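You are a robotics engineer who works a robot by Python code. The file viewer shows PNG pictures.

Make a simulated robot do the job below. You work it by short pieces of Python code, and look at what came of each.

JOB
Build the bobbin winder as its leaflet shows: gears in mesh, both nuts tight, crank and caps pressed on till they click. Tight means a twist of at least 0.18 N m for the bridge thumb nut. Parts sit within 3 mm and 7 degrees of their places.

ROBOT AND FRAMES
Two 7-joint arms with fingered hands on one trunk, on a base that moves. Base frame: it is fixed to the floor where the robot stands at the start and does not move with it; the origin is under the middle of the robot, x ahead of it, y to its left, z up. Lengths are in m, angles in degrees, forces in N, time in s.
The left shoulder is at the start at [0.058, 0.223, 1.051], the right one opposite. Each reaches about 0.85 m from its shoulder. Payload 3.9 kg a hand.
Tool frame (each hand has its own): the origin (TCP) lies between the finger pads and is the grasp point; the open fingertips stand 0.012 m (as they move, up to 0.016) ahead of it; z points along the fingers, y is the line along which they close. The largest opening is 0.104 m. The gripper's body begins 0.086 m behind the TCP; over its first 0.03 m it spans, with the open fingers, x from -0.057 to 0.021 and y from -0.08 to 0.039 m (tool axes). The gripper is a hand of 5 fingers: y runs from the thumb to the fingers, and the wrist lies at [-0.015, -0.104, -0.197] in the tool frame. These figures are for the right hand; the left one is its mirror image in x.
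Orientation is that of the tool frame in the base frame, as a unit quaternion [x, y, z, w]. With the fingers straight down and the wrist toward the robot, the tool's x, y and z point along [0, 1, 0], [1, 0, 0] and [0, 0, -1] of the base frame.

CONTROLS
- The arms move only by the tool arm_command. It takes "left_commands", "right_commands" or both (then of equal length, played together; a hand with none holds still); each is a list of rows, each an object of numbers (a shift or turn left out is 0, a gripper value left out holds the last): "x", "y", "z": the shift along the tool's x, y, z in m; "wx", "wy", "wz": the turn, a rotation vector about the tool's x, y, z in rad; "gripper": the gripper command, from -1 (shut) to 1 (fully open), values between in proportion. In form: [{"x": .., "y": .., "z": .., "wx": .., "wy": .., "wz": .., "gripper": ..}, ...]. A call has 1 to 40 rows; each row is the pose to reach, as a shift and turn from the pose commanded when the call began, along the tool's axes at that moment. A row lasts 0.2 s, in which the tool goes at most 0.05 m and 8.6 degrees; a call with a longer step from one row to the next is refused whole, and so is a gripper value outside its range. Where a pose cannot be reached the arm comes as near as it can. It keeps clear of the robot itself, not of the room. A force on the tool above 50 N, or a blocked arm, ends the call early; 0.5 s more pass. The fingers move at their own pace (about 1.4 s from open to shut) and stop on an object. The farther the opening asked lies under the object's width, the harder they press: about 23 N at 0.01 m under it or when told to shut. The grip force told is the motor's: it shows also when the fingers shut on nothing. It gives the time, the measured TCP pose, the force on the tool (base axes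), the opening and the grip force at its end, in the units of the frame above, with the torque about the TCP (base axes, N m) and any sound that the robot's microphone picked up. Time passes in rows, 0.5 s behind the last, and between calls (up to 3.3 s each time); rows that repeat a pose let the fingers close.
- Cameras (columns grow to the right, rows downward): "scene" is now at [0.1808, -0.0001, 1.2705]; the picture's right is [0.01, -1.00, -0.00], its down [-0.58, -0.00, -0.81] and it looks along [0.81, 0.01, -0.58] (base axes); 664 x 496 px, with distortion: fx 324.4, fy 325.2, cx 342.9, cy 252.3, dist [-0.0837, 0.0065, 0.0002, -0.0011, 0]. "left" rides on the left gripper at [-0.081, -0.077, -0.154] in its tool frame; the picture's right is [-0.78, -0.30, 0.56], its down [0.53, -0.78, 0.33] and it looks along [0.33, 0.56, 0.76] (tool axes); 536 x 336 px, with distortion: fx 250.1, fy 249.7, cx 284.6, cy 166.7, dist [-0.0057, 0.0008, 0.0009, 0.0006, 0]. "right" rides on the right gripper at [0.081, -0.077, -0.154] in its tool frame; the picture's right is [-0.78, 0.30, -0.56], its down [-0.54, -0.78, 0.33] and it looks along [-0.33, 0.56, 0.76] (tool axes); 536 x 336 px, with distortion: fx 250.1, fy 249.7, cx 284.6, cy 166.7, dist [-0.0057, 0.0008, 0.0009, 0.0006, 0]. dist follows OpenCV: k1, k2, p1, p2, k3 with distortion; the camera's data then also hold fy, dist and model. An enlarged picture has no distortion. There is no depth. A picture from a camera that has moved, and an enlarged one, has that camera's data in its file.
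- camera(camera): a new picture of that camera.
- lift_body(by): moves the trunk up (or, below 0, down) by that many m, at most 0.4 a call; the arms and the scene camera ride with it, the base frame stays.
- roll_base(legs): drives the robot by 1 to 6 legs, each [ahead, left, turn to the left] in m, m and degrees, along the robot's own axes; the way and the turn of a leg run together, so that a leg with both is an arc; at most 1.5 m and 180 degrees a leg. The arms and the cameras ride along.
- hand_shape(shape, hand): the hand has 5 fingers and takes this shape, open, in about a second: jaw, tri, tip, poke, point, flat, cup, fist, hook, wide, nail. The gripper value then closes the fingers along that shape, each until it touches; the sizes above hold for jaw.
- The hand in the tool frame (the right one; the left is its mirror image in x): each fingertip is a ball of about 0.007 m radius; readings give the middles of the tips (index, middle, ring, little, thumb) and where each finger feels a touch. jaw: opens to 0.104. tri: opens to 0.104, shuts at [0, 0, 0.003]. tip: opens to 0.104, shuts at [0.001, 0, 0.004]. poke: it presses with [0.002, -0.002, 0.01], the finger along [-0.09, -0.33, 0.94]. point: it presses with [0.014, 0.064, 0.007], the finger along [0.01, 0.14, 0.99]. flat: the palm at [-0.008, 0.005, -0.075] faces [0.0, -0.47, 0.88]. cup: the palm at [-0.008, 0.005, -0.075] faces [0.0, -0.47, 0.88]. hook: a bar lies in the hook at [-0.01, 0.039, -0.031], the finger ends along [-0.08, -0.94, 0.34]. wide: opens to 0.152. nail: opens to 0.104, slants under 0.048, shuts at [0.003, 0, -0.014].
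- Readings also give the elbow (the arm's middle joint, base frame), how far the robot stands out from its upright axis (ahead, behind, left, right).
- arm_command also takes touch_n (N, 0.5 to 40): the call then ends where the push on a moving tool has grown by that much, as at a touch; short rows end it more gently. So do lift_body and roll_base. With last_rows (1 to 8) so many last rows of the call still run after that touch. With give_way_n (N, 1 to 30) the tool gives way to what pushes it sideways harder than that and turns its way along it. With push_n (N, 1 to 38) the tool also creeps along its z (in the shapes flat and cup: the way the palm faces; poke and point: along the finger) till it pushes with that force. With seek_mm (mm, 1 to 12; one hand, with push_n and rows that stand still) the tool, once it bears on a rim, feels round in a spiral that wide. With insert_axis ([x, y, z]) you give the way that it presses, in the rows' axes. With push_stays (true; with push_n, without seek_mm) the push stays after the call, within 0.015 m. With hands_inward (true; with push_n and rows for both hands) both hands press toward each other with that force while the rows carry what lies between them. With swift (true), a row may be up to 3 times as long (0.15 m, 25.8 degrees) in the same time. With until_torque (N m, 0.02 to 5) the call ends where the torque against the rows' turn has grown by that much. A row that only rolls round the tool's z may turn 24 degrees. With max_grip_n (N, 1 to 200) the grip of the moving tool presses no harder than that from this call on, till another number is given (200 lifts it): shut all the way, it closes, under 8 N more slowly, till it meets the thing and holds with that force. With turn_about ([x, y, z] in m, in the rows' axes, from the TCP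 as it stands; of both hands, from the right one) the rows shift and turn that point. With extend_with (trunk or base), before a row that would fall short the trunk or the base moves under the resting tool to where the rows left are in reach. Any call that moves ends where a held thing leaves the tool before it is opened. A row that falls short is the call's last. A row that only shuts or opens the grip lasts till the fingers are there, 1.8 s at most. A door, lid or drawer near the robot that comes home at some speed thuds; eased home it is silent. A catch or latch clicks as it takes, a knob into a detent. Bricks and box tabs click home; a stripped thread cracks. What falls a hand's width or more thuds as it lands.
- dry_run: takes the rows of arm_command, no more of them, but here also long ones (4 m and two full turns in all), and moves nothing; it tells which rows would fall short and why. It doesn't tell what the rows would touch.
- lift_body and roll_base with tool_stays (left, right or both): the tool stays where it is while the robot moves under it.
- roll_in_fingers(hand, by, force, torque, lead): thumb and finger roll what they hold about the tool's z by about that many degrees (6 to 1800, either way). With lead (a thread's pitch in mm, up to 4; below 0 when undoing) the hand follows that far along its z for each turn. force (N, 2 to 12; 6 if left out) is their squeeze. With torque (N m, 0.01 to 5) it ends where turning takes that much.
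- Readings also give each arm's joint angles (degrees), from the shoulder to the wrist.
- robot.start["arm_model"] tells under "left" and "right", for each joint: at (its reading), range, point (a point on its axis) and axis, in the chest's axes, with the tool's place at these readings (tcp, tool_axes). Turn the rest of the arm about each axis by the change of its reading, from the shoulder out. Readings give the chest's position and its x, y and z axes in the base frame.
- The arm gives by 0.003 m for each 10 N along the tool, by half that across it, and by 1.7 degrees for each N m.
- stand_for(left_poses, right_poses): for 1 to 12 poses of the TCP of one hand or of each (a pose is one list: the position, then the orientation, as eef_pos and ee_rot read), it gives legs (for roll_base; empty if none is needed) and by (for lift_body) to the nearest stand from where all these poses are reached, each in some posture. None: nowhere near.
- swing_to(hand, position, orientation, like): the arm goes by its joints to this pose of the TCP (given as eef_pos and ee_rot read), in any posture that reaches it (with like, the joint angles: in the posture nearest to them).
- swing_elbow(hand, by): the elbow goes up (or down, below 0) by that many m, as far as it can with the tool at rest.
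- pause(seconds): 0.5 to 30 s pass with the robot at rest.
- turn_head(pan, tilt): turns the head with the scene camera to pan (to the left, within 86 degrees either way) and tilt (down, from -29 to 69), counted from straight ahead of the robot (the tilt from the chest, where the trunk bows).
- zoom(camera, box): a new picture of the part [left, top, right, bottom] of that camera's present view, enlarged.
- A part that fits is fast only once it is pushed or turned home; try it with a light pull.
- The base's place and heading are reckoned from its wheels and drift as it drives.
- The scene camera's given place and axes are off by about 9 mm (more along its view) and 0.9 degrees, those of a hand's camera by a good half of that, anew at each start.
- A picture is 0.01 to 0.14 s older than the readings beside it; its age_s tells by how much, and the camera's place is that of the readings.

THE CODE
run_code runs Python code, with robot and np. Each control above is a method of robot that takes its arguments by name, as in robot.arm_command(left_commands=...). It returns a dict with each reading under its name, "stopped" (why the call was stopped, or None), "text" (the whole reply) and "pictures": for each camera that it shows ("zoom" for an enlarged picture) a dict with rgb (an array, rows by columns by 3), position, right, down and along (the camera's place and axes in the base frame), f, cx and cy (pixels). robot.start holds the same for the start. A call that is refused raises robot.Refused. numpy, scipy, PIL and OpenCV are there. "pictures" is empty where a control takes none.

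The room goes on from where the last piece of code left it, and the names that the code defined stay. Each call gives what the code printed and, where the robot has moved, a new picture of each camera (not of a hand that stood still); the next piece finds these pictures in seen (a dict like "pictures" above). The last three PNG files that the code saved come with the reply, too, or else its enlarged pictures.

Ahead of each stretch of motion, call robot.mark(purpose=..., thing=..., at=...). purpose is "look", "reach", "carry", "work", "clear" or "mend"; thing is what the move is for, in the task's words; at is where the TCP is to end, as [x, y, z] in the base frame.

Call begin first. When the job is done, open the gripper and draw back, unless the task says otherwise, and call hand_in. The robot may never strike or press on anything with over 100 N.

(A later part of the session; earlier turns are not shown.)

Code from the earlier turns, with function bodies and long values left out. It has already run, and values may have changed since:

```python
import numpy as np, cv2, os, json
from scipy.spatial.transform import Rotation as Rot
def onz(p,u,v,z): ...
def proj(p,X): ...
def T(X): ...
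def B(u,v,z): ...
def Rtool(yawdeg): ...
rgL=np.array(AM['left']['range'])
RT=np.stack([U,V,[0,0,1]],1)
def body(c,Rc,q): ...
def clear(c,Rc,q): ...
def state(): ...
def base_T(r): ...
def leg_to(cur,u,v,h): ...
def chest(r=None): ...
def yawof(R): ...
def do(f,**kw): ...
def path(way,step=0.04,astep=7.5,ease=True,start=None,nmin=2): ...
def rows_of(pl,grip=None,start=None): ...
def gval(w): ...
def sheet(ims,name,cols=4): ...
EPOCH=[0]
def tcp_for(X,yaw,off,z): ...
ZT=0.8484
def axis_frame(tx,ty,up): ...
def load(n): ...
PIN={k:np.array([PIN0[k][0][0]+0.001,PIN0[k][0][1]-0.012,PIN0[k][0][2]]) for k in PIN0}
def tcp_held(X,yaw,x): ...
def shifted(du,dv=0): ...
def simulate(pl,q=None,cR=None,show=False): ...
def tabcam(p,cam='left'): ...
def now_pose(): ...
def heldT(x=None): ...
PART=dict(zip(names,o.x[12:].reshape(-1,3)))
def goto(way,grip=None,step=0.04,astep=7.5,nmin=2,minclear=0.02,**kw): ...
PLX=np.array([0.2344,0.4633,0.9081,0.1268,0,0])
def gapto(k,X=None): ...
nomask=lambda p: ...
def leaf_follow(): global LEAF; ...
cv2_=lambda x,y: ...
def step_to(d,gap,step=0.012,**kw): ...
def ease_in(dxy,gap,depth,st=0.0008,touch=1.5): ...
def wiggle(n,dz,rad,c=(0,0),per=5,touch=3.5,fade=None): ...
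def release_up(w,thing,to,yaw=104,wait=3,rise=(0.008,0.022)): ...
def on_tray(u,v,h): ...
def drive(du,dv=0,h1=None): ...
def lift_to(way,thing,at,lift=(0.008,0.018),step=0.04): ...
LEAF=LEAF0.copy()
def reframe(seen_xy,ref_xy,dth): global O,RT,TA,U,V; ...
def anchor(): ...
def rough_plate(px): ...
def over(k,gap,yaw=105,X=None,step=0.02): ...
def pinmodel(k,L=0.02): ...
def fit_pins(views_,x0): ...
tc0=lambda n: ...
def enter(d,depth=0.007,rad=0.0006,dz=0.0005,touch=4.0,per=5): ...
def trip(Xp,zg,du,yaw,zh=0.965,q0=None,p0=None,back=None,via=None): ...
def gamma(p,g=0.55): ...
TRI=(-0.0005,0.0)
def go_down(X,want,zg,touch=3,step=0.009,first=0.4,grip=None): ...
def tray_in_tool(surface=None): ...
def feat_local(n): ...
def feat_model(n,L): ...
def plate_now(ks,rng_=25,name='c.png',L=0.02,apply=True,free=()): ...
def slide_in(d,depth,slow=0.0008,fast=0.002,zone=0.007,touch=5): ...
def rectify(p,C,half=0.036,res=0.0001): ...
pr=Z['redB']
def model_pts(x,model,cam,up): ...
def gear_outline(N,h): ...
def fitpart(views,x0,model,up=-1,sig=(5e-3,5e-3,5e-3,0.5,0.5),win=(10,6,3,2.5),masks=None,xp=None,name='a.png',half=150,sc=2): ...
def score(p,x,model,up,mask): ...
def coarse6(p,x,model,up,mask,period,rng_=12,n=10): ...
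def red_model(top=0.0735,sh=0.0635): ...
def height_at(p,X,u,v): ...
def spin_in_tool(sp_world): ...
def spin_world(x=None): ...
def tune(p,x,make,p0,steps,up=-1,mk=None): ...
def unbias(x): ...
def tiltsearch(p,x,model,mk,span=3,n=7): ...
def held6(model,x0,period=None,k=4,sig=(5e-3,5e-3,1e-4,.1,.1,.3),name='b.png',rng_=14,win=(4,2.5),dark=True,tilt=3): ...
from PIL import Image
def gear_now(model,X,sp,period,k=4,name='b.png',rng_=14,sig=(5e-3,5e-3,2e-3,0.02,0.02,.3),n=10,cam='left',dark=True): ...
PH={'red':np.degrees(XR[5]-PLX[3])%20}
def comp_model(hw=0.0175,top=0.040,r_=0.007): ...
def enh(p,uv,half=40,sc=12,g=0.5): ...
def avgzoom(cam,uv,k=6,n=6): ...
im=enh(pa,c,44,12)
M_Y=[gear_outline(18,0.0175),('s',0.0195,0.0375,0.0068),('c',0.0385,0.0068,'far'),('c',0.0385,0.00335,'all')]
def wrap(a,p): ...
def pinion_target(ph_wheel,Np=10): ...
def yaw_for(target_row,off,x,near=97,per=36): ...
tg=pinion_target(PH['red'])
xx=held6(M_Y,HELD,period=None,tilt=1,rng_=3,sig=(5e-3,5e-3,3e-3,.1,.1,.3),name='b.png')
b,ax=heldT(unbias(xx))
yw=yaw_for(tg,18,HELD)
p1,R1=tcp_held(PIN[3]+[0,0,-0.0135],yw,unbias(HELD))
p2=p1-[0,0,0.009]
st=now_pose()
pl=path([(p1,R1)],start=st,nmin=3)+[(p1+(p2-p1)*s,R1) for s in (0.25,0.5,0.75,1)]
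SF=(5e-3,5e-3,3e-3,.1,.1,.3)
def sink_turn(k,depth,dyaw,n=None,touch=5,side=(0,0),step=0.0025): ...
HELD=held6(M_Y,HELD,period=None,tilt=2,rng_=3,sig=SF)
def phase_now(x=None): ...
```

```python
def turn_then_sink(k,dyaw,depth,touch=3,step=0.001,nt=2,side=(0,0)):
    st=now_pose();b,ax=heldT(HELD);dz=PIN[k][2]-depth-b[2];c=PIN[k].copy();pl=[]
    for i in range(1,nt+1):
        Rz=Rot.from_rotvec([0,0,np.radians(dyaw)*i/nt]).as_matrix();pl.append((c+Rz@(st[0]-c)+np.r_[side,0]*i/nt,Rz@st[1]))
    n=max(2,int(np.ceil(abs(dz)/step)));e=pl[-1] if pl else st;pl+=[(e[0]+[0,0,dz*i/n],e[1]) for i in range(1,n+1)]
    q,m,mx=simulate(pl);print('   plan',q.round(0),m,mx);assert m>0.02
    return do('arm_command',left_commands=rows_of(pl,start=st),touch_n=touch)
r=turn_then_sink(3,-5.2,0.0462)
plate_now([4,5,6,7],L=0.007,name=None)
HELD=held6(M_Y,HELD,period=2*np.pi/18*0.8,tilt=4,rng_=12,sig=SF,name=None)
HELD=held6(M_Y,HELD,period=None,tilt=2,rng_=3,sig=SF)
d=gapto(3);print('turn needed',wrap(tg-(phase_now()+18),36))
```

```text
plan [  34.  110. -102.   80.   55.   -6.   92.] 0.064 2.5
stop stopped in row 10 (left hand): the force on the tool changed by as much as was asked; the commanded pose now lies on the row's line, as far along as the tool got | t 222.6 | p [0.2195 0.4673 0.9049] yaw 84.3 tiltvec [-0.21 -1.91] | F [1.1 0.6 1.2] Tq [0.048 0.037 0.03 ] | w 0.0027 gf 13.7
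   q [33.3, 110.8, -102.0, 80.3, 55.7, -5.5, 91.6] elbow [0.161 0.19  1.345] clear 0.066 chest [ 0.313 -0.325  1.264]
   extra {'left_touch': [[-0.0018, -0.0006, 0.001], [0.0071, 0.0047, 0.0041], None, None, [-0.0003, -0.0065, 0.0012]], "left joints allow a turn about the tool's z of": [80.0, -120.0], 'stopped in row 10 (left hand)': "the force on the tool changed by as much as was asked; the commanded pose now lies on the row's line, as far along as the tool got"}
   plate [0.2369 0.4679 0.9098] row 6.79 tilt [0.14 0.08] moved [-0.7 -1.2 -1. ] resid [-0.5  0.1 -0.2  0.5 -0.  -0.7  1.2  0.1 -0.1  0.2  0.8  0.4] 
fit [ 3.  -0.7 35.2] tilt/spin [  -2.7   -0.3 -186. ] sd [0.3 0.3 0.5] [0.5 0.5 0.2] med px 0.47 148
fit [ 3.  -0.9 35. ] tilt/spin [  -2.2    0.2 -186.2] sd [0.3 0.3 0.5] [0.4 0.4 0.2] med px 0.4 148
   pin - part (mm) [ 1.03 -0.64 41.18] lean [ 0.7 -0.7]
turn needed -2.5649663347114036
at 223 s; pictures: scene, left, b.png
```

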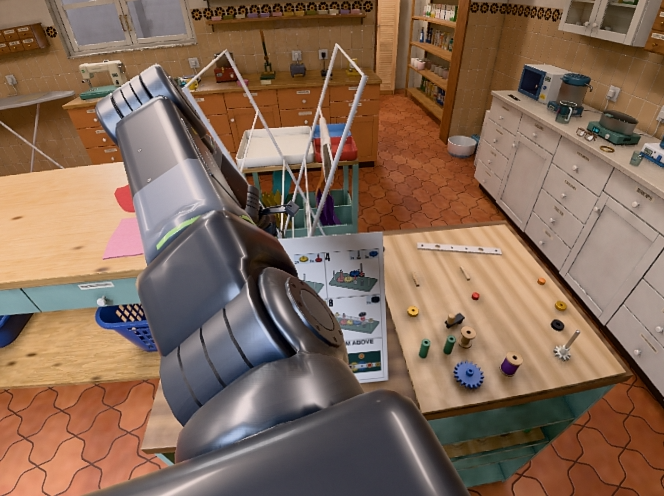

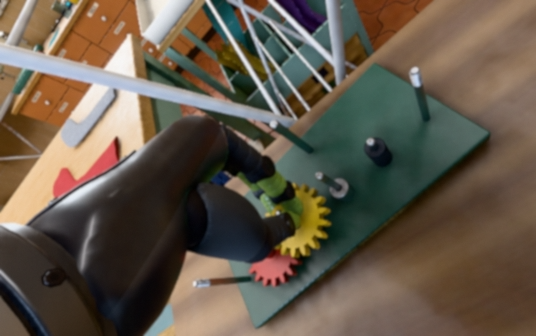

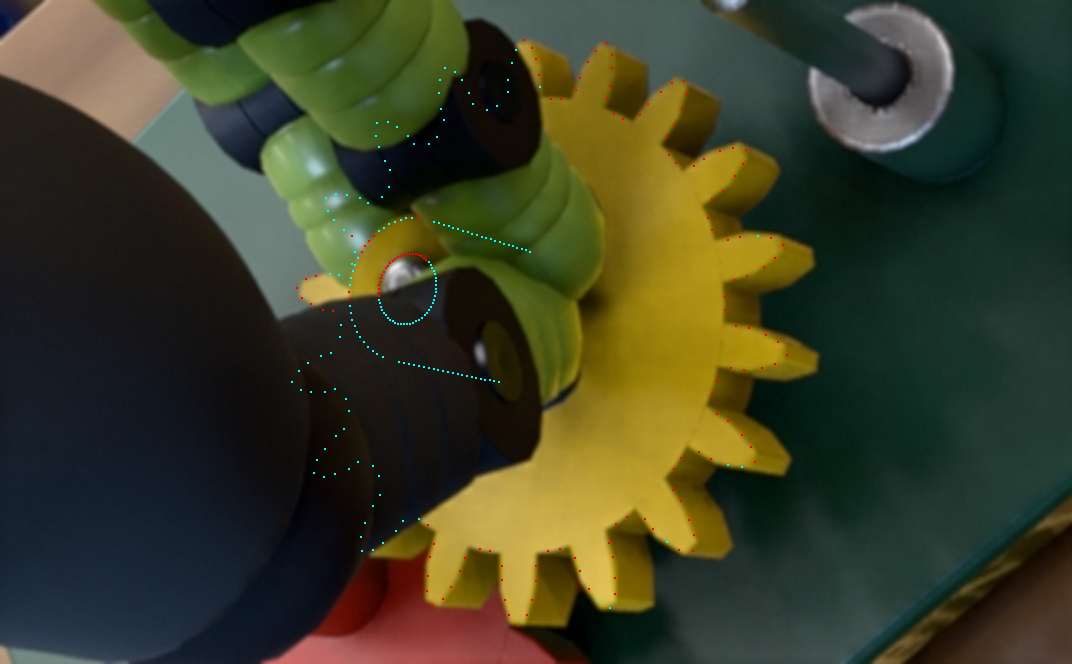

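```python
print(rgL)
def retry(k,dyaw,up=0.002,down=0.009,touch=3,step=0.001,side=(0,0),dry=False):
    st=now_pose();c=PIN[k].copy();Rz=Rot.from_rotvec([0,0,np.radians(dyaw)]).as_matrix();nt=max(1,int(np.ceil(abs(dyaw)/7)))
    pl=[(st[0]+[0,0,up],st[1])]
    for i in range(1,nt+1):
        Rz=Rot.from_rotvec([0,0,np.radians(dyaw)*i/nt]).as_matrix();pl.append((c+Rz@(st[0]-c)+[side[0],side[1],up],Rz@st[1]))
    e=pl[-1];n=int(round(down/step));pl+=[(e[0]+[0,0,-step*i],e[1]) for i in range(1,n+1)]
    q,m,mx=simulate(pl);print('   plan',q.round(0),m,mx);assert m>0.02
    if not dry: return do('arm_command',left_commands=rows_of(pl,start=st),touch_n=touch)
def gear_check(k,model,off,pins=(4,5,6,7),per=2*np.pi/18):
    global HELD
    plate_now(list(pins),L=0.007,name=None)
    HELD=held6(model,HELD,period=per*0.8,tilt=4,rng_=12,sig=SF,name=None)
    HELD=held6(model,HELD,period=None,tilt=2,rng_=3,sig=SF)
    d=gapto(k);print('turn needed',wrap(tg-(phase_now()+off),36));return d
r=retry(3,-4.5,side=(0.0005,-0.0003))
d=gear_check(3,M_Y,18)
```

```text
[[ -66.  170.]
 [ -23.  147.]
 [-147.  147.]
 [   2.  144.]
 [-164.  164.]
 [-115.  115.]
 [-172.  172.]]
   plan [  37.  110. -106.   79.   53.   -3.   90.] 0.061 4.2
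stop None | t 225.2 | p [0.2177 0.4679 0.8965] yaw 79.7 tiltvec [-0.38 -2.03] | F [ 1.6 -0.3  1. ] Tq [ 0.013  0.018 -0.01 ] | w 0.004 gf 13.8
   q [34.9, 109.8, -104.6, 78.5, 54.1, -1.6, 89.5] elbow [0.155 0.186 1.337] clear 0.064 chest [ 0.313 -0.325  1.264]
   extra {'left_touch': [[-0.0016, -0.0012, 0.0015], [0.0081, 0.005, 0.0026], None, None, [0.0023, -0.0065, 0.002]], "left joints allow a turn about the tool's z of": [70.0, -120.0]}
   plate [0.2369 0.4672 0.9104] row 6.67 tilt [0.13 0.05] moved [ 0.  -0.7  0.6] resid [-0.3 -0.1 -0.5  0.3  0.1 -0.4  1.2  0.4  0.6 -0.2  0.8  0.3] 
fit [ 2.8 -1.6 34.4] tilt/spin [  -1.5   -1.1 -181.4] sd [0.3 0.3 0.5] [0.4 0.4 0.2] med px 0.29 150
fit [ 2.8 -1.6 34.4] tilt/spin [  -1.5   -1.1 -181.4] sd [0.3 0.3 0.5] [0.4 0.4 0.2] med px 0.34 151
   pin - part (mm) [ 0.15  0.12 47.49] lean [-0.7  0.3]
turn needed 6.672665627266369
at 225 s; pictures: scene, left, b.png
```

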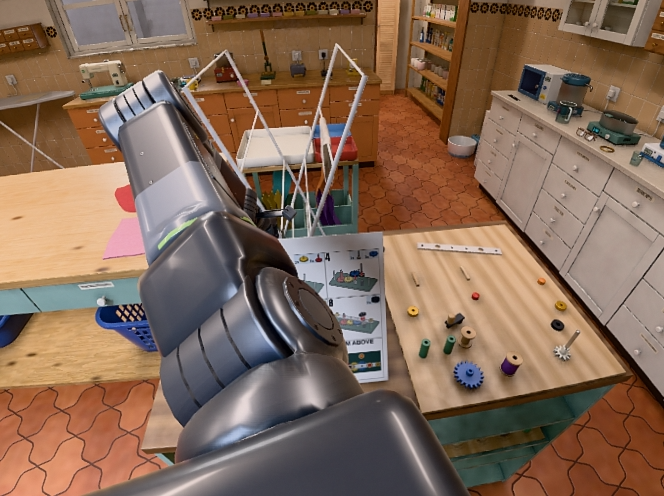

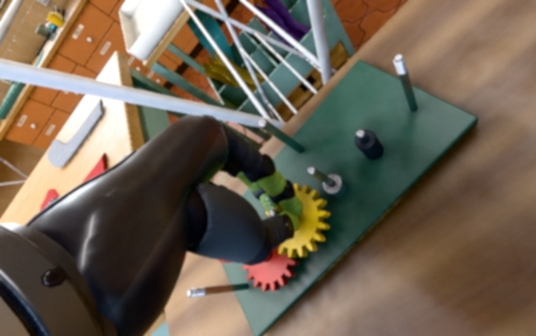

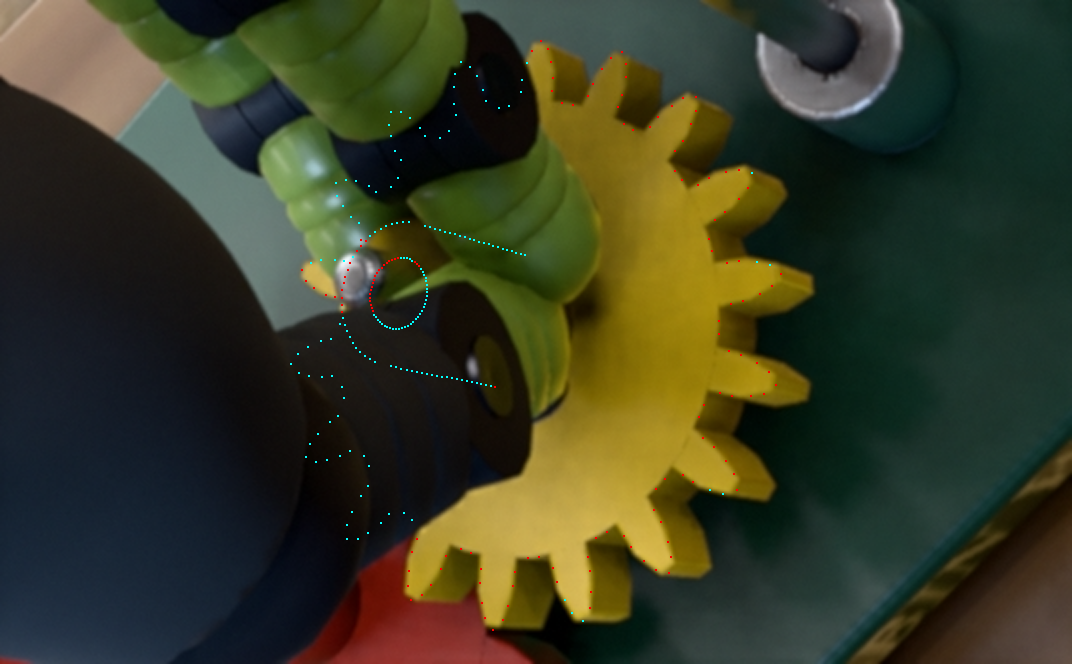

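```python
spw=np.radians(phase_now())+PLX[3]
r=release_up(0.028,'yellow gear',(0.222,0.46,0.98),yaw=102,wait=3,rise=(0.008,0.022,0.04))
plate_now([4,5,6,7],L=0.007,name=None)
XYl=gear_now(M_Y,np.r_[PIN[3][:2],0.8634],spw,2*np.pi/18*0.8)
print((XYl[:3]-PIN[3])*1e3,np.degrees(XYl[5]-PLX[3])%20)
```

```text
plan [ 22. 121. -87.  92.  64. -22. 101.] 0.062 6.8
stop None | t 228.9 | p [0.2207 0.4594 0.9792] yaw 102.1 tiltvec [-0.36 -0.01] | F [ 0.9 -0.1  0.2] Tq [-0.013 -0.018 -0.02 ] | w 0.0286 gf 0.0
   q [20.2, 121.4, -86.0, 92.0, 64.4, -20.7, 101.5] elbow [0.171 0.167 1.406] clear 0.091 chest [ 0.312 -0.325  1.264]
   extra {"left joints allow a turn about the tool's z of": [110.0, -120.0]}
   plate [0.239  0.4679 0.9101] row 6.68 tilt [ 0.03 -0.01] moved [ 2.1  0.6 -0.3] resid [ 0.2 -0.7  0.2  0.9 -0.2 -0.1 -0.2  0.   0.2  0.   0.2 -0.1] 
fit [217.4 465.7 862.4] tilt/spin [  0.2   0.6 -12.3] sd [0.3 0.2 0.7] [0.3 0.3 0.1] med px 0.29 312
[ -0.8111   0.3175 -47.6324] 1.0635142008847893
at 229 s; pictures: scene, left, b.png
```

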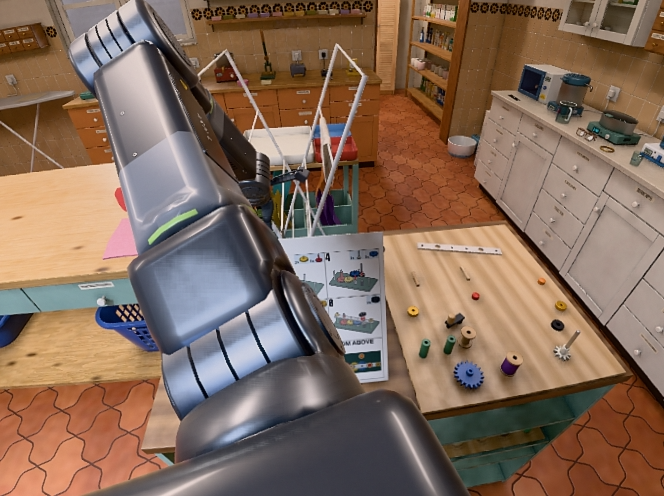

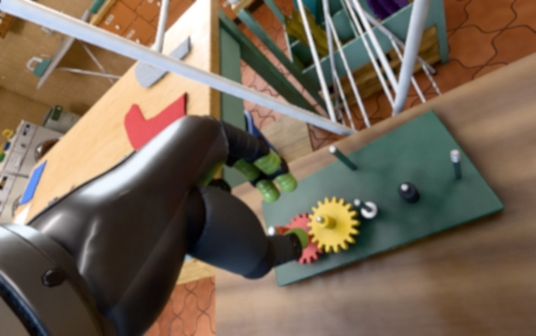

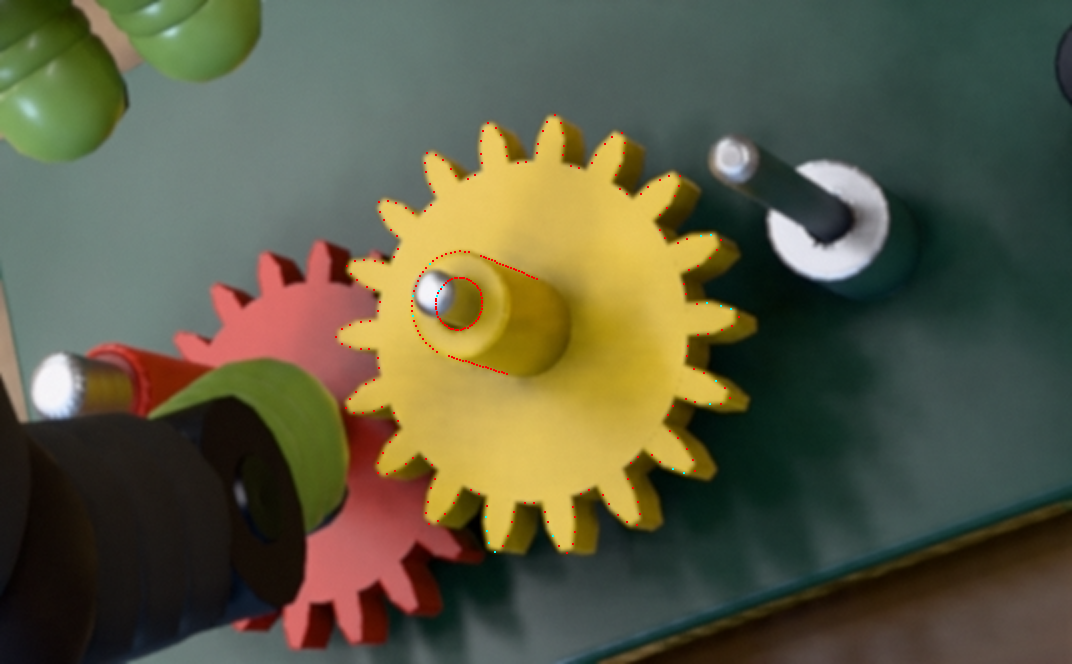

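```python
PH['yellow']=np.degrees(XYl[5]-PLX[3])%20
print(LEAF)
print('start in table frame',T(np.zeros(3)),np.degrees(np.arctan2(RT.T[1,0],RT.T[0,0])),base_T(state()))
def trip2(Xp,zg,du,dv,yaw,zh=0.975,via=None):
    cR=shifted(du,dv);st=now_pose();st=(st[0]+[du,dv,0],st[1]);q=np.array(state()['left_joint angles'],float)
    way=([(via,(yaw+yawof(st[1]))/2)] if via is not None else [])+[((Xp[0],Xp[1],zh),yaw)]
    pl=path(way,start=st)+[(np.array([Xp[0],Xp[1],z_]),Rtool(yaw)) for z_ in np.linspace(zh,zg,5)[1:]]
    q1,m1,mx=simulate(pl,q,cR);q2,m2,_=simulate(pl[::-1]+[st],q1,cR)
    mg=np.minimum(q1-rgL[:,0],rgL[:,1]-q1).min()
    print('du %.2f dv %.2f yaw %d rows %d'%(du,dv,yaw,len(pl)),'q',q1.round(0),'elbow',body(*cR,q1)[3][3].round(2),'clear',m1,'margin %.0f'%mg,'dq',mx,'back',q2.round(0))
for du,dv in ((0.36,0),(0.36,-0.1),(0.36,-0.2),(0.45,-0.2)):
    for yaw in (60,80,100): trip2(PART['blue'],0.8774,du,dv,yaw)
```

```text
[[0.04  0.085 0.845]
 [0.468 0.085 0.845]
 [0.04  0.233 1.109]]
start in table frame [-0.3269  0.181   0.    ] 28.04911607668346 (np.float64(0.34323852395141946), np.float64(-0.31524776310528074), np.float64(15.14911607668346))
du 0.36 dv 0.00 yaw 60 rows 17 q [  83.  154. -162.  146.  -31.  -43.   96.] elbow [ 0.33 -0.03  1.28] clear 0.06 margin -15 dq 10.8 back [ 18. 121. -85.  93.  63. -21. 104.]
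du 0.36 dv 0.00 yaw 80 rows 17 q [  88.  137. -172.  149.  -30.  -72.  121.] elbow [0.36 0.06 1.25] clear 0.068 margin -25 dq 10.3 back [ 18. 121. -85.  93.  63. -20. 104.]
du 0.36 dv 0.00 yaw 100 rows 17 q [  58.   80. -156.  151.   -3. -103.  187.] elbow [0.61 0.22 1.21] clear 0.073 margin -15 dq 10.4 back [ 22. 121. -86.  93.  64. -22. 101.]
du 0.36 dv -0.10 yaw 60 rows 14 q [  77.  142. -143.  136.  -14.  -35.  102.] elbow [ 0.36 -0.06  1.3 ] clear 0.06 margin 4 dq 11.5 back [ 19. 121. -85.  93.  63. -21. 103.]
du 0.36 dv -0.10 yaw 80 rows 14 q [  71.  127. -144.  140.  -13.  -58.  129.] elbow [0.4  0.01 1.31] clear 0.064 margin 3 dq 10.3 back [ 19. 121. -85.  93.  63. -21. 103.]
du 0.36 dv -0.10 yaw 100 rows 14 q [  51.  110. -129.  142.    1.  -74.  158.] elbow [0.49 0.08 1.31] clear 0.067 margin 2 dq 8.8 back [ 21. 121. -86.  93.  64. -22. 102.]
du 0.36 dv -0.20 yaw 60 rows 12 q [  73.  133. -130.  121.   -0.  -24.  100.] elbow [ 0.39 -0.11  1.31] clear 0.055 margin 14 dq 11.4 back [ 19. 121. -85.  93.  63. -21. 103.]
du 0.36 dv -0.20 yaw 80 rows 12 q [  64.  124. -127.  125.    1.  -42.  125.] elbow [ 0.43 -0.07  1.33] clear 0.056 margin 19 dq 9.8 back [ 20. 121. -85.  93.  63. -21. 103.]
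du 0.36 dv -0.20 yaw 100 rows 12 q [  46.  115. -114.  127.   12.  -55.  146.] elbow [ 0.48 -0.03  1.34] clear 0.056 margin 17 dq 8.0 back [ 21. 121. -86.  93.  64. -22. 102.]
du 0.45 dv -0.20 yaw 60 rows 12 q [  76.  145. -133.  113.    4.   -8.   86.] elbow [ 0.44 -0.17  1.31] clear 0.1 margin 2 dq 12.3 back [ 18. 121. -85.  93.  63. -20. 104.]
du 0.45 dv -0.20 yaw 80 rows 12 q [  75.  143. -134.  119.    2.  -27.  106.] elbow [ 0.45 -0.16  1.32] clear 0.106 margin 4 dq 10.8 back [ 19. 121. -85.  93.  63. -21. 103.]
du 0.45 dv -0.20 yaw 100 rows 12 q [  67.  133. -133.  123.    6.  -44.  130.] elbow [ 0.48 -0.11  1.33] clear 0.086 margin 14 dq 9.0 back [ 19. 121. -85.  93.  63. -21. 103.]
at 229 s; pictures: none, as the robot has not moved
```

```python
pr=tabcam(robot.camera(camera='right')['pictures']['right'],'right');print(pr['position'],pr['along'],T(np.array(state()['right_eef_pos'])),state()['stands out'])
im=cv2.resize(pr['rgb'],None,fx=2,fy=2,interpolation=cv2.INTER_CUBIC).copy()
for u_ in np.arange(-0.5,2.01,0.25):
    for v_ in np.arange(-2.0,-0.4,0.25):
        X=np.array([u_,v_,0.]);
        if (X-pr['position'])@pr['along']<0.2: continue
        q=proj(pr,X)[0]*2
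        if 0<q[0]<1072 and 0<q[1]<672: cv2.circle(im,tuple(q.astype(int)),3,(0,255,255),-1);cv2.putText(im,'%.2f,%.2f'%(u_,v_),(int(q[0])+3,int(q[1])),0,0.35,(255,255,255))
Image.fromarray(im).save('a.png')
```

```text
Traceback (most recent call last):
  File "code160", line 1, in <module>
    pr=tabcam(robot.camera(camera='right')['pictures']['right'],'right');print(pr['position'],pr['along'],T(np.array(state()['right_eef_pos'])),state()['stands out'])
  File "code53", line 22, in tabcam
    q=corr(p,cam);q['position']=T(q['position'])
  File "code29", line 15, in corr
    x=CAL[cam] if x is None else x
      ~~~^^^^^
KeyError: 'right'
at 229 s; pictures: none, as the robot has not moved
```

```python
pr=dict(robot.camera(camera='right')['pictures']['right']);pr['position']=T(np.array(pr['position']))
for k in ('right','down','along'): pr[k]=RT.T@np.array(pr[k])
print(pr['position'],pr['along'],T(np.array(state()['right_eef_pos'])),state()['stands out'])
im=cv2.resize(pr['rgb'],None,fx=2,fy=2,interpolation=cv2.INTER_CUBIC).copy()
for u_ in np.arange(-0.5,2.01,0.25):
    for v_ in np.arange(-2.0,-0.4,0.25):
        X=np.array([u_,v_,0.]);
        if (X-pr['position'])@pr['along']<0.2: continue
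        q=proj(pr,X)[0]*2
        if 0<q[0]<1072 and 0<q[1]<672: cv2.circle(im,(int(q[0]),int(q[1])),3,(0,255,255),-1);cv2.putText(im,'%.2f,%.2f'%(u_,v_),(int(q[0])+3,int(q[1])),0,0.35,(255,255,255))
Image.fromarray(im).save('a.png')
```

```text
[ 0.6945 -0.6357  1.4406] [ 0.6228 -0.176  -0.7623] [ 0.7892 -0.695   1.2857] [0.409, 0.314, 0.843, 0.61]
at 229 s; pictures: a.png
```

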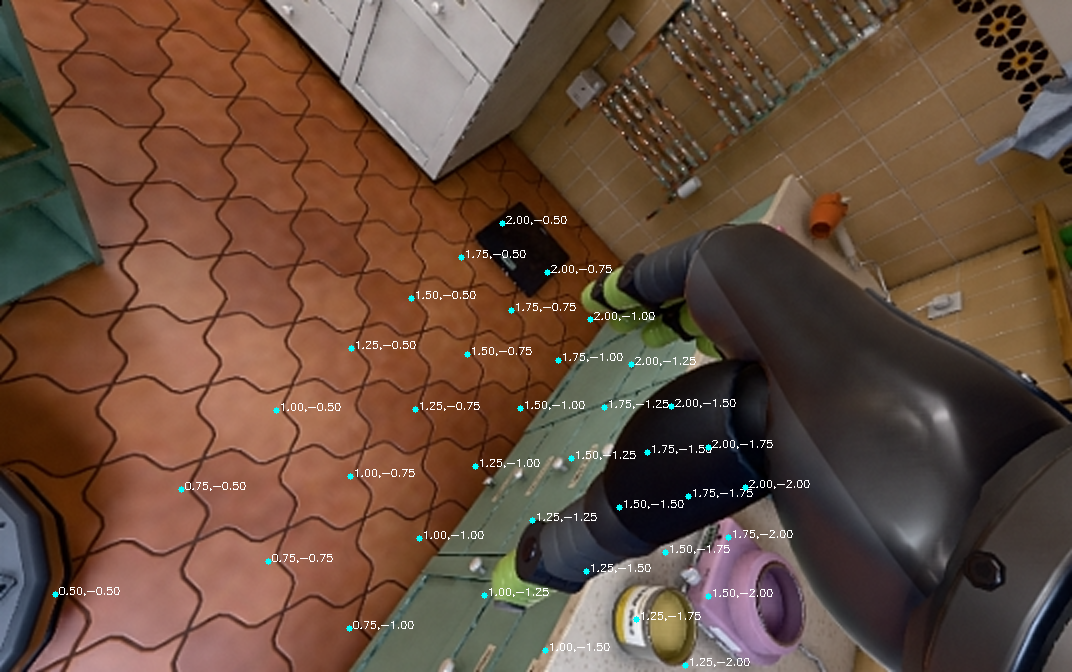

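```python
print(T(np.array(state()['right_elbow'])),state()['right_joint angles'])
for du,dv in ((0.22,-0.1),(0.28,-0.1),(0.22,-0.15),(0.28,-0.15),(0.33,-0.15)):
    for yaw in (60,75,90): trip2(PART['blue'],0.8774,du,dv,yaw,via=(0.64,0.24,0.985))
```

```text
[ 0.4752 -0.8484  1.3094] [48.3, 99.2, -11.3, 105.5, 99.0, -87.9, 13.6]
du 0.22 dv -0.10 yaw 60 rows 18 q [ 25. 101. -90. 138.  -3. -63. 132.] elbow [0.41 0.11 1.3 ] clear 0.003 margin 6 dq 6.9 back [ 20. 121. -86.  93.  64. -22. 102.]
du 0.22 dv -0.10 yaw 75 rows 18 q [ 16.  97. -77. 139.   8. -74. 139.] elbow [0.43 0.12 1.29] clear 0.003 margin 5 dq 6.6 back [ 20. 121. -86.  93.  64. -21. 102.]
du 0.22 dv -0.10 yaw 90 rows 18 q [ 11.  93. -67. 139.  19. -84. 146.] elbow [0.44 0.12 1.26] clear 0.003 margin 5 dq 7.1 back [ 20. 121. -86.  93.  64. -21. 102.]
du 0.28 dv -0.10 yaw 60 rows 16 q [  49.  110. -122.  139.  -16.  -56.  132.] elbow [0.41 0.08 1.32] clear 0.023 margin 5 dq 8.1 back [ 21. 121. -86.  93.  64. -22. 102.]
du 0.28 dv -0.10 yaw 75 rows 16 q [  33.  104. -106.  141.   -5.  -69.  145.] elbow [0.45 0.1  1.31] clear 0.023 margin 3 dq 7.3 back [ 21. 121. -86.  93.  64. -22. 102.]
du 0.28 dv -0.10 yaw 90 rows 16 q [ 22. 100. -91. 142.   8. -78. 154.] elbow [0.47 0.11 1.3 ] clear 0.024 margin 2 dq 6.8 back [ 20. 121. -86.  93.  64. -22. 102.]
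du 0.22 dv -0.15 yaw 60 rows 18 q [ 31. 105. -93. 131.   0. -51. 128.] elbow [0.39 0.05 1.32] clear -0.034 margin 13 dq 7.1 back [ 20. 121. -86.  93.  64. -21. 102.]
du 0.22 dv -0.15 yaw 75 rows 18 q [ 20. 102. -79. 132.  11. -63. 136.] elbow [0.42 0.06 1.31] clear -0.034 margin 12 dq 7.1 back [ 20. 121. -86.  93.  64. -21. 102.]
du 0.22 dv -0.15 yaw 90 rows 18 q [ 13.  98. -68. 132.  22. -73. 143.] elbow [0.43 0.07 1.29] clear -0.034 margin 12 dq 7.2 back [ 20. 121. -86.  93.  64. -21. 102.]
du 0.28 dv -0.15 yaw 60 rows 15 q [  55.  115. -120.  132.   -9.  -45.  124.] elbow [0.39 0.02 1.33] clear 0.004 margin 12 dq 8.0 back [ 20. 121. -86.  93.  64. -21. 102.]
du 0.28 dv -0.15 yaw 75 rows 15 q [  37.  109. -105.  134.   -1.  -58.  139.] elbow [0.44 0.04 1.33] clear 0.005 margin 10 dq 7.5 back [ 20. 121. -86.  93.  64. -22. 102.]
du 0.28 dv -0.15 yaw 90 rows 15 q [ 25. 105. -91. 135.  12. -67. 149.] elbow [0.46 0.06 1.32] clear 0.006 margin 9 dq 7.7 back [ 20. 121. -86.  93.  64. -21. 102.]
du 0.33 dv -0.15 yaw 60 rows 14 q [  72.  130. -134.  130.   -8.  -36.  108.] elbow [ 0.37 -0.05  1.31] clear 0.048 margin 13 dq 7.0 back [ 20. 121. -85.  93.  63. -21. 103.]
du 0.33 dv -0.15 yaw 75 rows 14 q [  58.  119. -128.  133.   -7.  -51.  132.] elbow [0.42 0.   1.33] clear 0.049 margin 11 dq 7.4 back [ 20. 121. -86.  93.  64. -21. 102.]
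du 0.33 dv -0.15 yaw 90 rows 14 q [  41.  111. -113.  135.    2.  -62.  149.] elbow [0.47 0.03 1.33] clear 0.05 margin 9 dq 7.0 back [ 21. 121. -86.  93.  64. -22. 102.]
at 229 s; pictures: none, as the robot has not moved
```

```python
def dclear(pts,q=None,c0=(0,0)):
    cR=chest();q=state()['left_joint angles'] if q is None else q;P=[np.array(c0,float)]+[np.array(p_,float) for p_ in pts];m=9
    for a,b in zip(P[:-1],P[1:]):
        for s in np.linspace(0,1,16):
            d_=a+(b-a)*s;m=min(m,min(clear(cR[0]+np.r_[d_,0],cR[1],q).values()))
    return m
for du,dv in ((0.36,-0.2),(0.38,-0.2),(0.40,-0.2),(0.38,-0.17),(0.42,-0.2)): print(du,dv,dclear([(du,dv)]))
print(dclear([(0.27,-0.06),(0.37,-0.2)]))
for du in (0.38,0.40):
    for yaw in (80,90): trip2(PART['blue'],0.8774,du,-0.2,yaw)
```

```text
0.36 -0.2 -0.026
0.38 -0.2 -0.019
0.4 -0.2 -0.015
0.38 -0.17 -0.003
0.42 -0.2 -0.008
0.026
du 0.38 dv -0.20 yaw 80 rows 12 q [  68.  129. -130.  124.    0.  -39.  120.] elbow [ 0.43 -0.09  1.33] clear 0.074 margin 17 dq 10.1 back [ 19. 121. -85.  93.  63. -21. 103.]
du 0.38 dv -0.20 yaw 90 rows 12 q [  60.  123. -126.  126.    4.  -47.  133.] elbow [ 0.45 -0.06  1.34] clear 0.074 margin 18 dq 9.2 back [ 20. 121. -85.  93.  64. -21. 103.]
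du 0.40 dv -0.20 yaw 80 rows 11 q [  71.  134. -132.  123.    1.  -36.  116.] elbow [ 0.43 -0.11  1.32] clear 0.089 margin 13 dq 11.7 back [ 19. 121. -85.  93.  63. -21. 103.]
du 0.40 dv -0.20 yaw 90 rows 11 q [  65.  128. -130.  125.    3.  -44.  129.] elbow [ 0.45 -0.09  1.33] clear 0.09 margin 17 dq 10.6 back [ 19. 121. -85.  93.  63. -21. 103.]
at 229 s; pictures: none, as the robot has not moved
```

```python
def drive2(pts,h1=15.5):
    """pts: base places (u,v) in the table frame"""
    u,v,h=base_T(state());m=dclear([(a-u,b-v) for a,b in pts]);assert m>0.03,m
    legs=[];cur=(u,v,h)
    for a,b in pts: legs.append(leg_to(cur,a,b,h1));cur=(a,b,h1)
    r=do('roll_base',legs=legs);EPOCH[0]+=1;print('   base',np.round(base_T(r),4),'min clear',m);return r
robot.mark(purpose='reach',thing='blue gear',at=list(B(0.621,0.060,0.93)))
r=drive2([(0.655,-0.35),(0.72,-0.52)])
v=tabcam(robot.camera(camera='scene')['pictures']['scene'],'scene')
uv=proj(v,np.array([0.621,0.060,0.862]))[0];print(uv)
```

```text
stop None | t 232.9 | p [0.5924 0.2493 0.9807] yaw 102.4 tiltvec [-0.51  0.06] | F [ 0.2  0.2 -0.5] Tq [ 0.028 -0.031 -0.01 ] | w 0.0286 gf 0.2
   q [20.2, 121.3, -86.0, 91.9, 64.4, -20.6, 101.4] elbow [ 0.546 -0.046  1.409] clear 0.064 chest [ 0.692 -0.535  1.263]
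   base [ 0.7192 -0.5236 15.4491] min clear 0.054
[282.3749 313.8126]
at 233 s; pictures: scene, right, left
```

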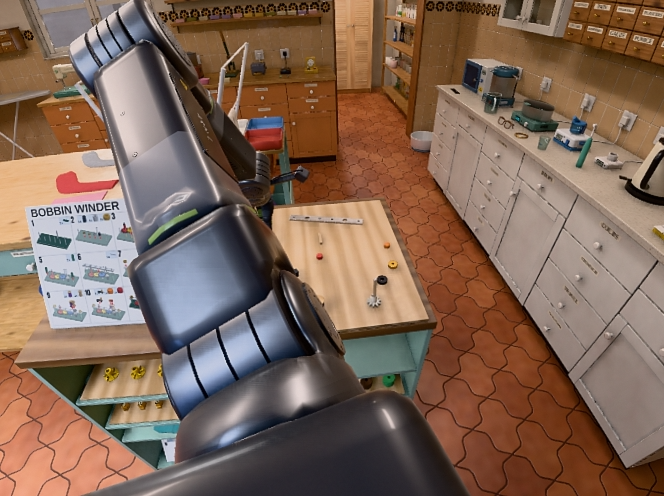

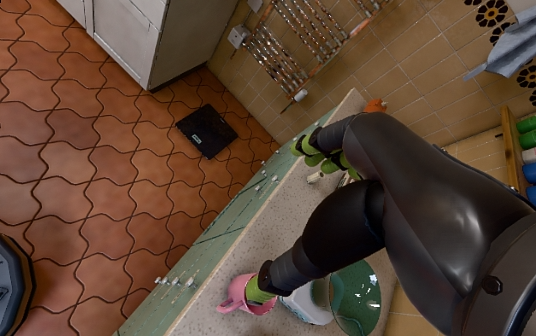

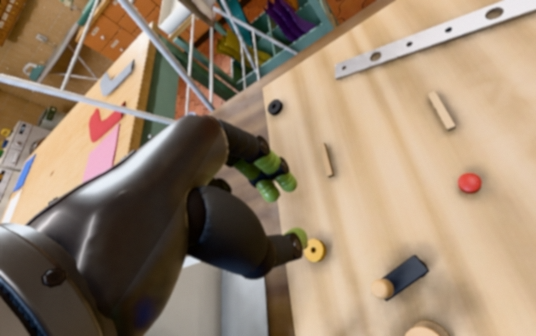

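```python
import glob
fs=sorted(glob.glob('pics/*_zoom.png'));print(len(fs));hits=[]
for f_ in fs:
    a=np.array(Image.open(f_).convert('RGB')).astype(float)
    m=(a[...,2]>a[...,0]*1.7)&(a[...,2]>a[...,1]*1.25)&(a[...,2]>80)
    if m.sum()>1500: hits.append((f_,a.shape,int(m.sum())))
print(hits)
th=[]
for f_,s,n in hits[:24]:
    im=cv2.resize(np.array(Image.open(f_).convert('RGB')),(268,200));cv2.putText(im,f_[5:9],(5,20),0,0.7,(255,255,0),2);th.append(im)
sheet(th,'a.png',6)
```

```text
369
[('pics/002_zoom.png', (332, 536, 3), 2006), ('pics/003_zoom.png', (498, 664, 3), 1740), ('pics/012_zoom.png', (332, 536, 3), 2745), ('pics/013_zoom.png', (332, 536, 3), 2105), ('pics/026_zoom.png', (498, 664, 3), 3627), ('pics/033_zoom.png', (498, 664, 3), 7954), ('pics/038_zoom.png', (332, 536, 3), 6841), ('pics/200_zoom.png', (498, 664, 3), 11338), ('pics/201_zoom.png', (498, 664, 3), 2674), ('pics/251_zoom.png', (332, 536, 3), 1626), ('pics/315_zoom.png', (332, 536, 3), 6823), ('pics/322_zoom.png', (332, 536, 3), 5730), ('pics/330_zoom.png', (332, 536, 3), 6375), ('pics/344_zoom.png', (332, 536, 3), 6118), ('pics/357_zoom.png', (332, 536, 3), 5114), ('pics/376_zoom.png', (332, 536, 3), 7887), ('pics/470_zoom.png', (332, 536, 3), 1918)]
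at 233 s; pictures: a.png
```

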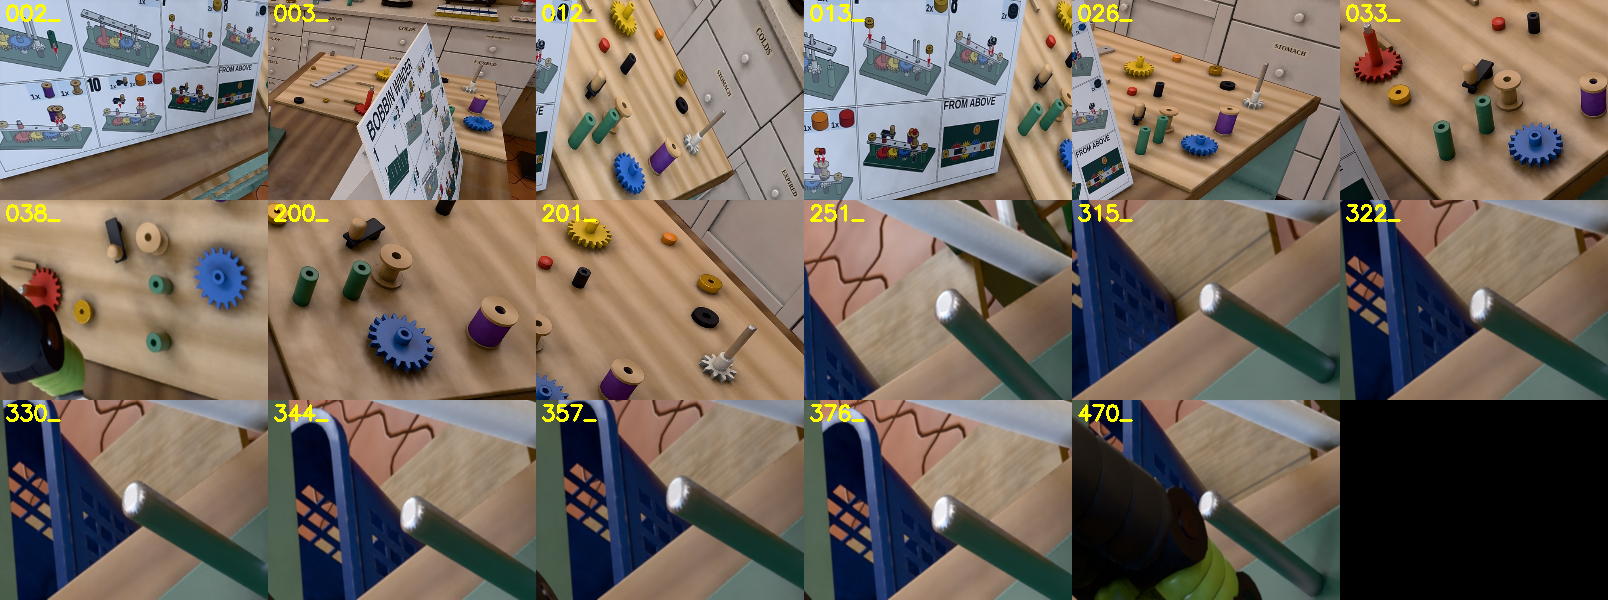

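```python
outs=[];BL={}
for n in ('003_zoom','026_zoom','033_zoom'):
    p=load(n);a=p['rgb'].astype(float);m=(a[...,2]>a[...,0]*1.7)&(a[...,2]>a[...,1]*1.25)&(a[...,2]>80)
    nl,lab,stt,cen=cv2.connectedComponentsWithStats(m.astype(np.uint8));j=1+np.argmax(stt[1:,4]);c=cen[j];w=stt[j,2]
    p=tabcam(p,'scene');BL[n]=(p,c);half=int(w*0.6)
    outs.append(cv2.resize(enh(p,c+[0,w*0.12],half,8,0.5),(1000,500)));print(n,c,w,p['position'],onz(p,*c,ZT+0.017))
sheet(outs,'a.png',1)
```

```text
003_zoom [522.1586 305.9355] 73 [-0.1732  0.2662  1.2581] [0.6415 0.0521 0.8654]
026_zoom [315.9159 359.3875] 92 [-0.4187 -0.2926  1.4608] [0.6391 0.0551 0.8654]
033_zoom [482.9659 356.0414] 133 [ 0.2989 -0.3421  1.4609] [0.6373 0.0594 0.8654]
at 233 s; pictures: a.png
```

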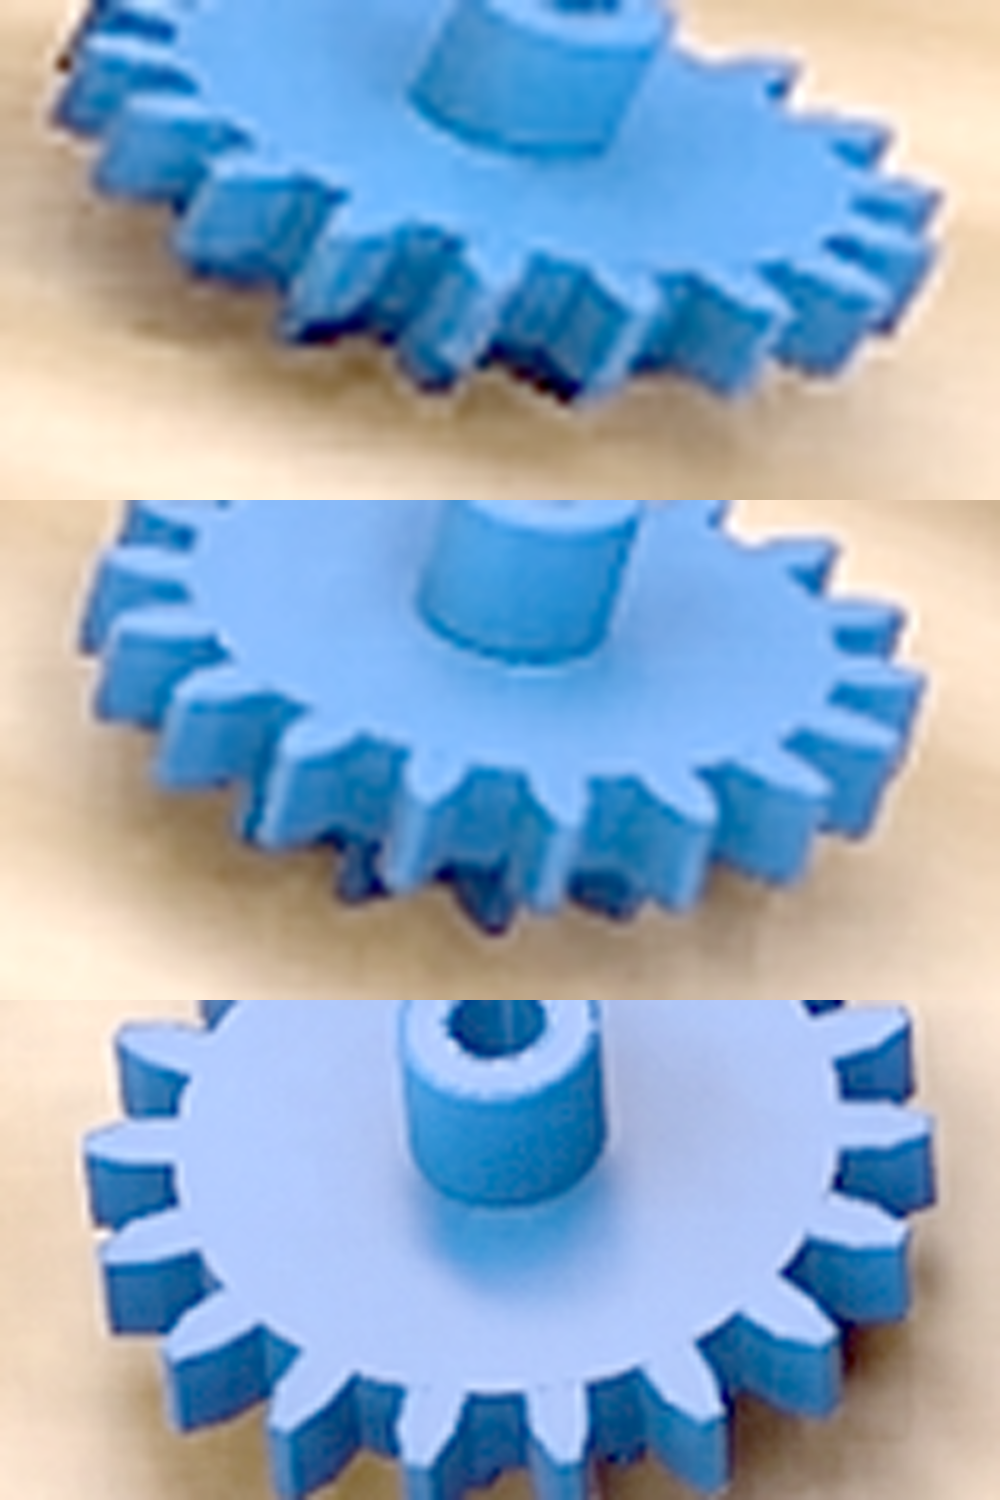

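```python
M_B=[gear_outline(18,0.0175),('s',0.0195,0.028,0.0068),('c',0.029,0.0068,'far'),('c',0.029,0.00335,'all')]
outs=[]
for n in ('026_zoom','003_zoom'):
    p,c=BL[n];X=onz(p,*c,ZT+0.014);X[2]=ZT;mk=nomask(p)
    x0=coarse6(p,np.r_[X,0,0,0.],M_B[:1],1,mk,2*np.pi/18,8,12)
    xs=fitpart([p],x0,M_B,up=1,sig=(.01,.01,1e-5,1e-4,1e-4,.3),win=(2,1.5),half=60,sc=5,name='b.png' if n[:3]=='026' else None,masks=[mk])
    az=np.arctan2(*(p['position']-xs[:3])[1::-1])
    cc=proj(p,xs[:3]+0.012*np.array([np.cos(az),np.sin(az),0.3]))[0];H=44 if n[:3]=='026' else 36;sc=1056//(2*H);im=enh(p,cc,H,sc)
    for a in range(-360,180,4):
        if abs(a-np.degrees(az)+(360 if az>0 else 0))<70:
            q=(proj(p,xs[:3]+0.018*np.array([np.cos(np.radians(a)),np.sin(np.radians(a)),0]))[0]-(np.round(cc)-[H,H//2])+0.5)*sc
            cv2.circle(im,(int(q[0]),int(q[1])),2,(255,0,0),-1)
            if a%12==0: cv2.putText(im,str(a),(int(q[0])-15,int(q[1])+30),0,0.5,(255,0,0))
    outs.append(cv2.resize(im,(1056,528)))
sheet(outs,'a.png',1)
```

```text
fit [644.   57.1 848.4] tilt/spin [-0.   0.  -6.3] sd [0.2 0.1 0. ] [0.  0.  0.4] med px 0.18 306
fit [646.   52.1 848.4] tilt/spin [ 0.  -0.  -6.1] sd [0.3 0.2 0. ] [0.  0.  0.6] med px 0.16 304
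at 233 s; pictures: b.png, a.png
```

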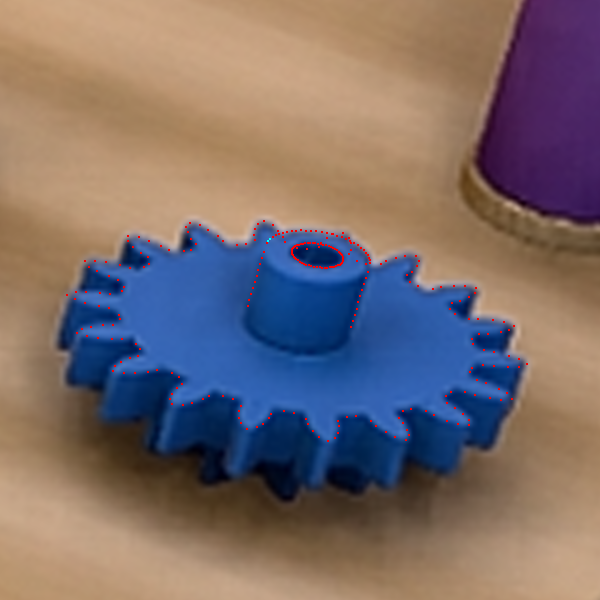

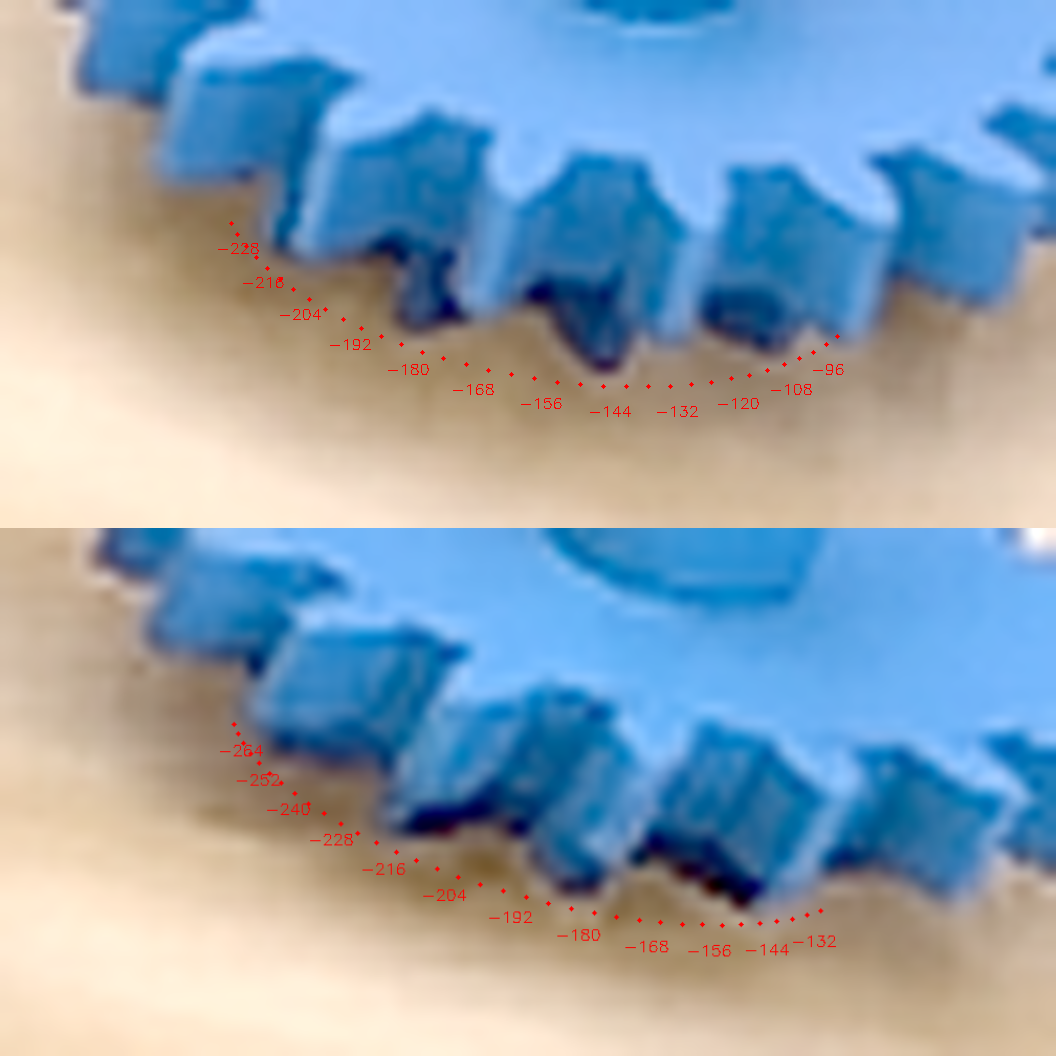

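```python
r=goto([((0.615,0.13,0.975),86),(tcp_for((0.621,0.058,0),80,TRI,0.935),80)],grip=gval(0.030))
vv=tabcam(robot.camera(camera='left')['pictures']['left'])
def blob(p,test):
    a=p['rgb'].astype(float);m=test(a[...,0],a[...,1],a[...,2]);nl,lab,stt,cen=cv2.connectedComponentsWithStats(m.astype(np.uint8));j=1+np.argmax(stt[1:,4]);return cen[j],stt[j]
c,s=blob(vv,lambda R,G,B_:(B_>R*1.5)&(B_>G*1.15)&(B_>80));print(c,s)
X=on_tray(*c,0.016);print(X)
XB=gear_now(M_B,X,np.radians(-6.3),2*np.pi/18,rng_=40,n=8,sig=(5e-3,5e-3,4e-3,1e-3,1e-3,.3))
```

```text
plan: rows 8 q [  55.  134. -115.  129.   10.  -35.  116.] clear 0.066 max dq 10.5
stop None | t 234.9 | p [0.6186 0.0592 0.9318] yaw 79.9 tiltvec [-0.13  0.1 ] | F [-0.5  0.5  0.4] Tq [-0.022 -0.023 -0.03 ] | w 0.0301 gf 0.0
   q [56.5, 134.0, -115.5, 128.1, 10.6, -34.9, 114.8] elbow [ 0.429 -0.119  1.375] clear 0.104 chest [ 0.69  -0.535  1.264]
   extra {"left joints allow a turn about the tool's z of": [360.0, -110.0]}
[324.6266 227.3237] [ 297  198   55   61 2169]
[0.62   0.0579 0.8484]
fit [617.3  60.  848.7] tilt/spin [ 0. -0. -2.] sd [0.2 0.3 0.6] [0.1 0.1 0.1] med px 0.35 287
at 235 s; pictures: scene, left, b.png
```

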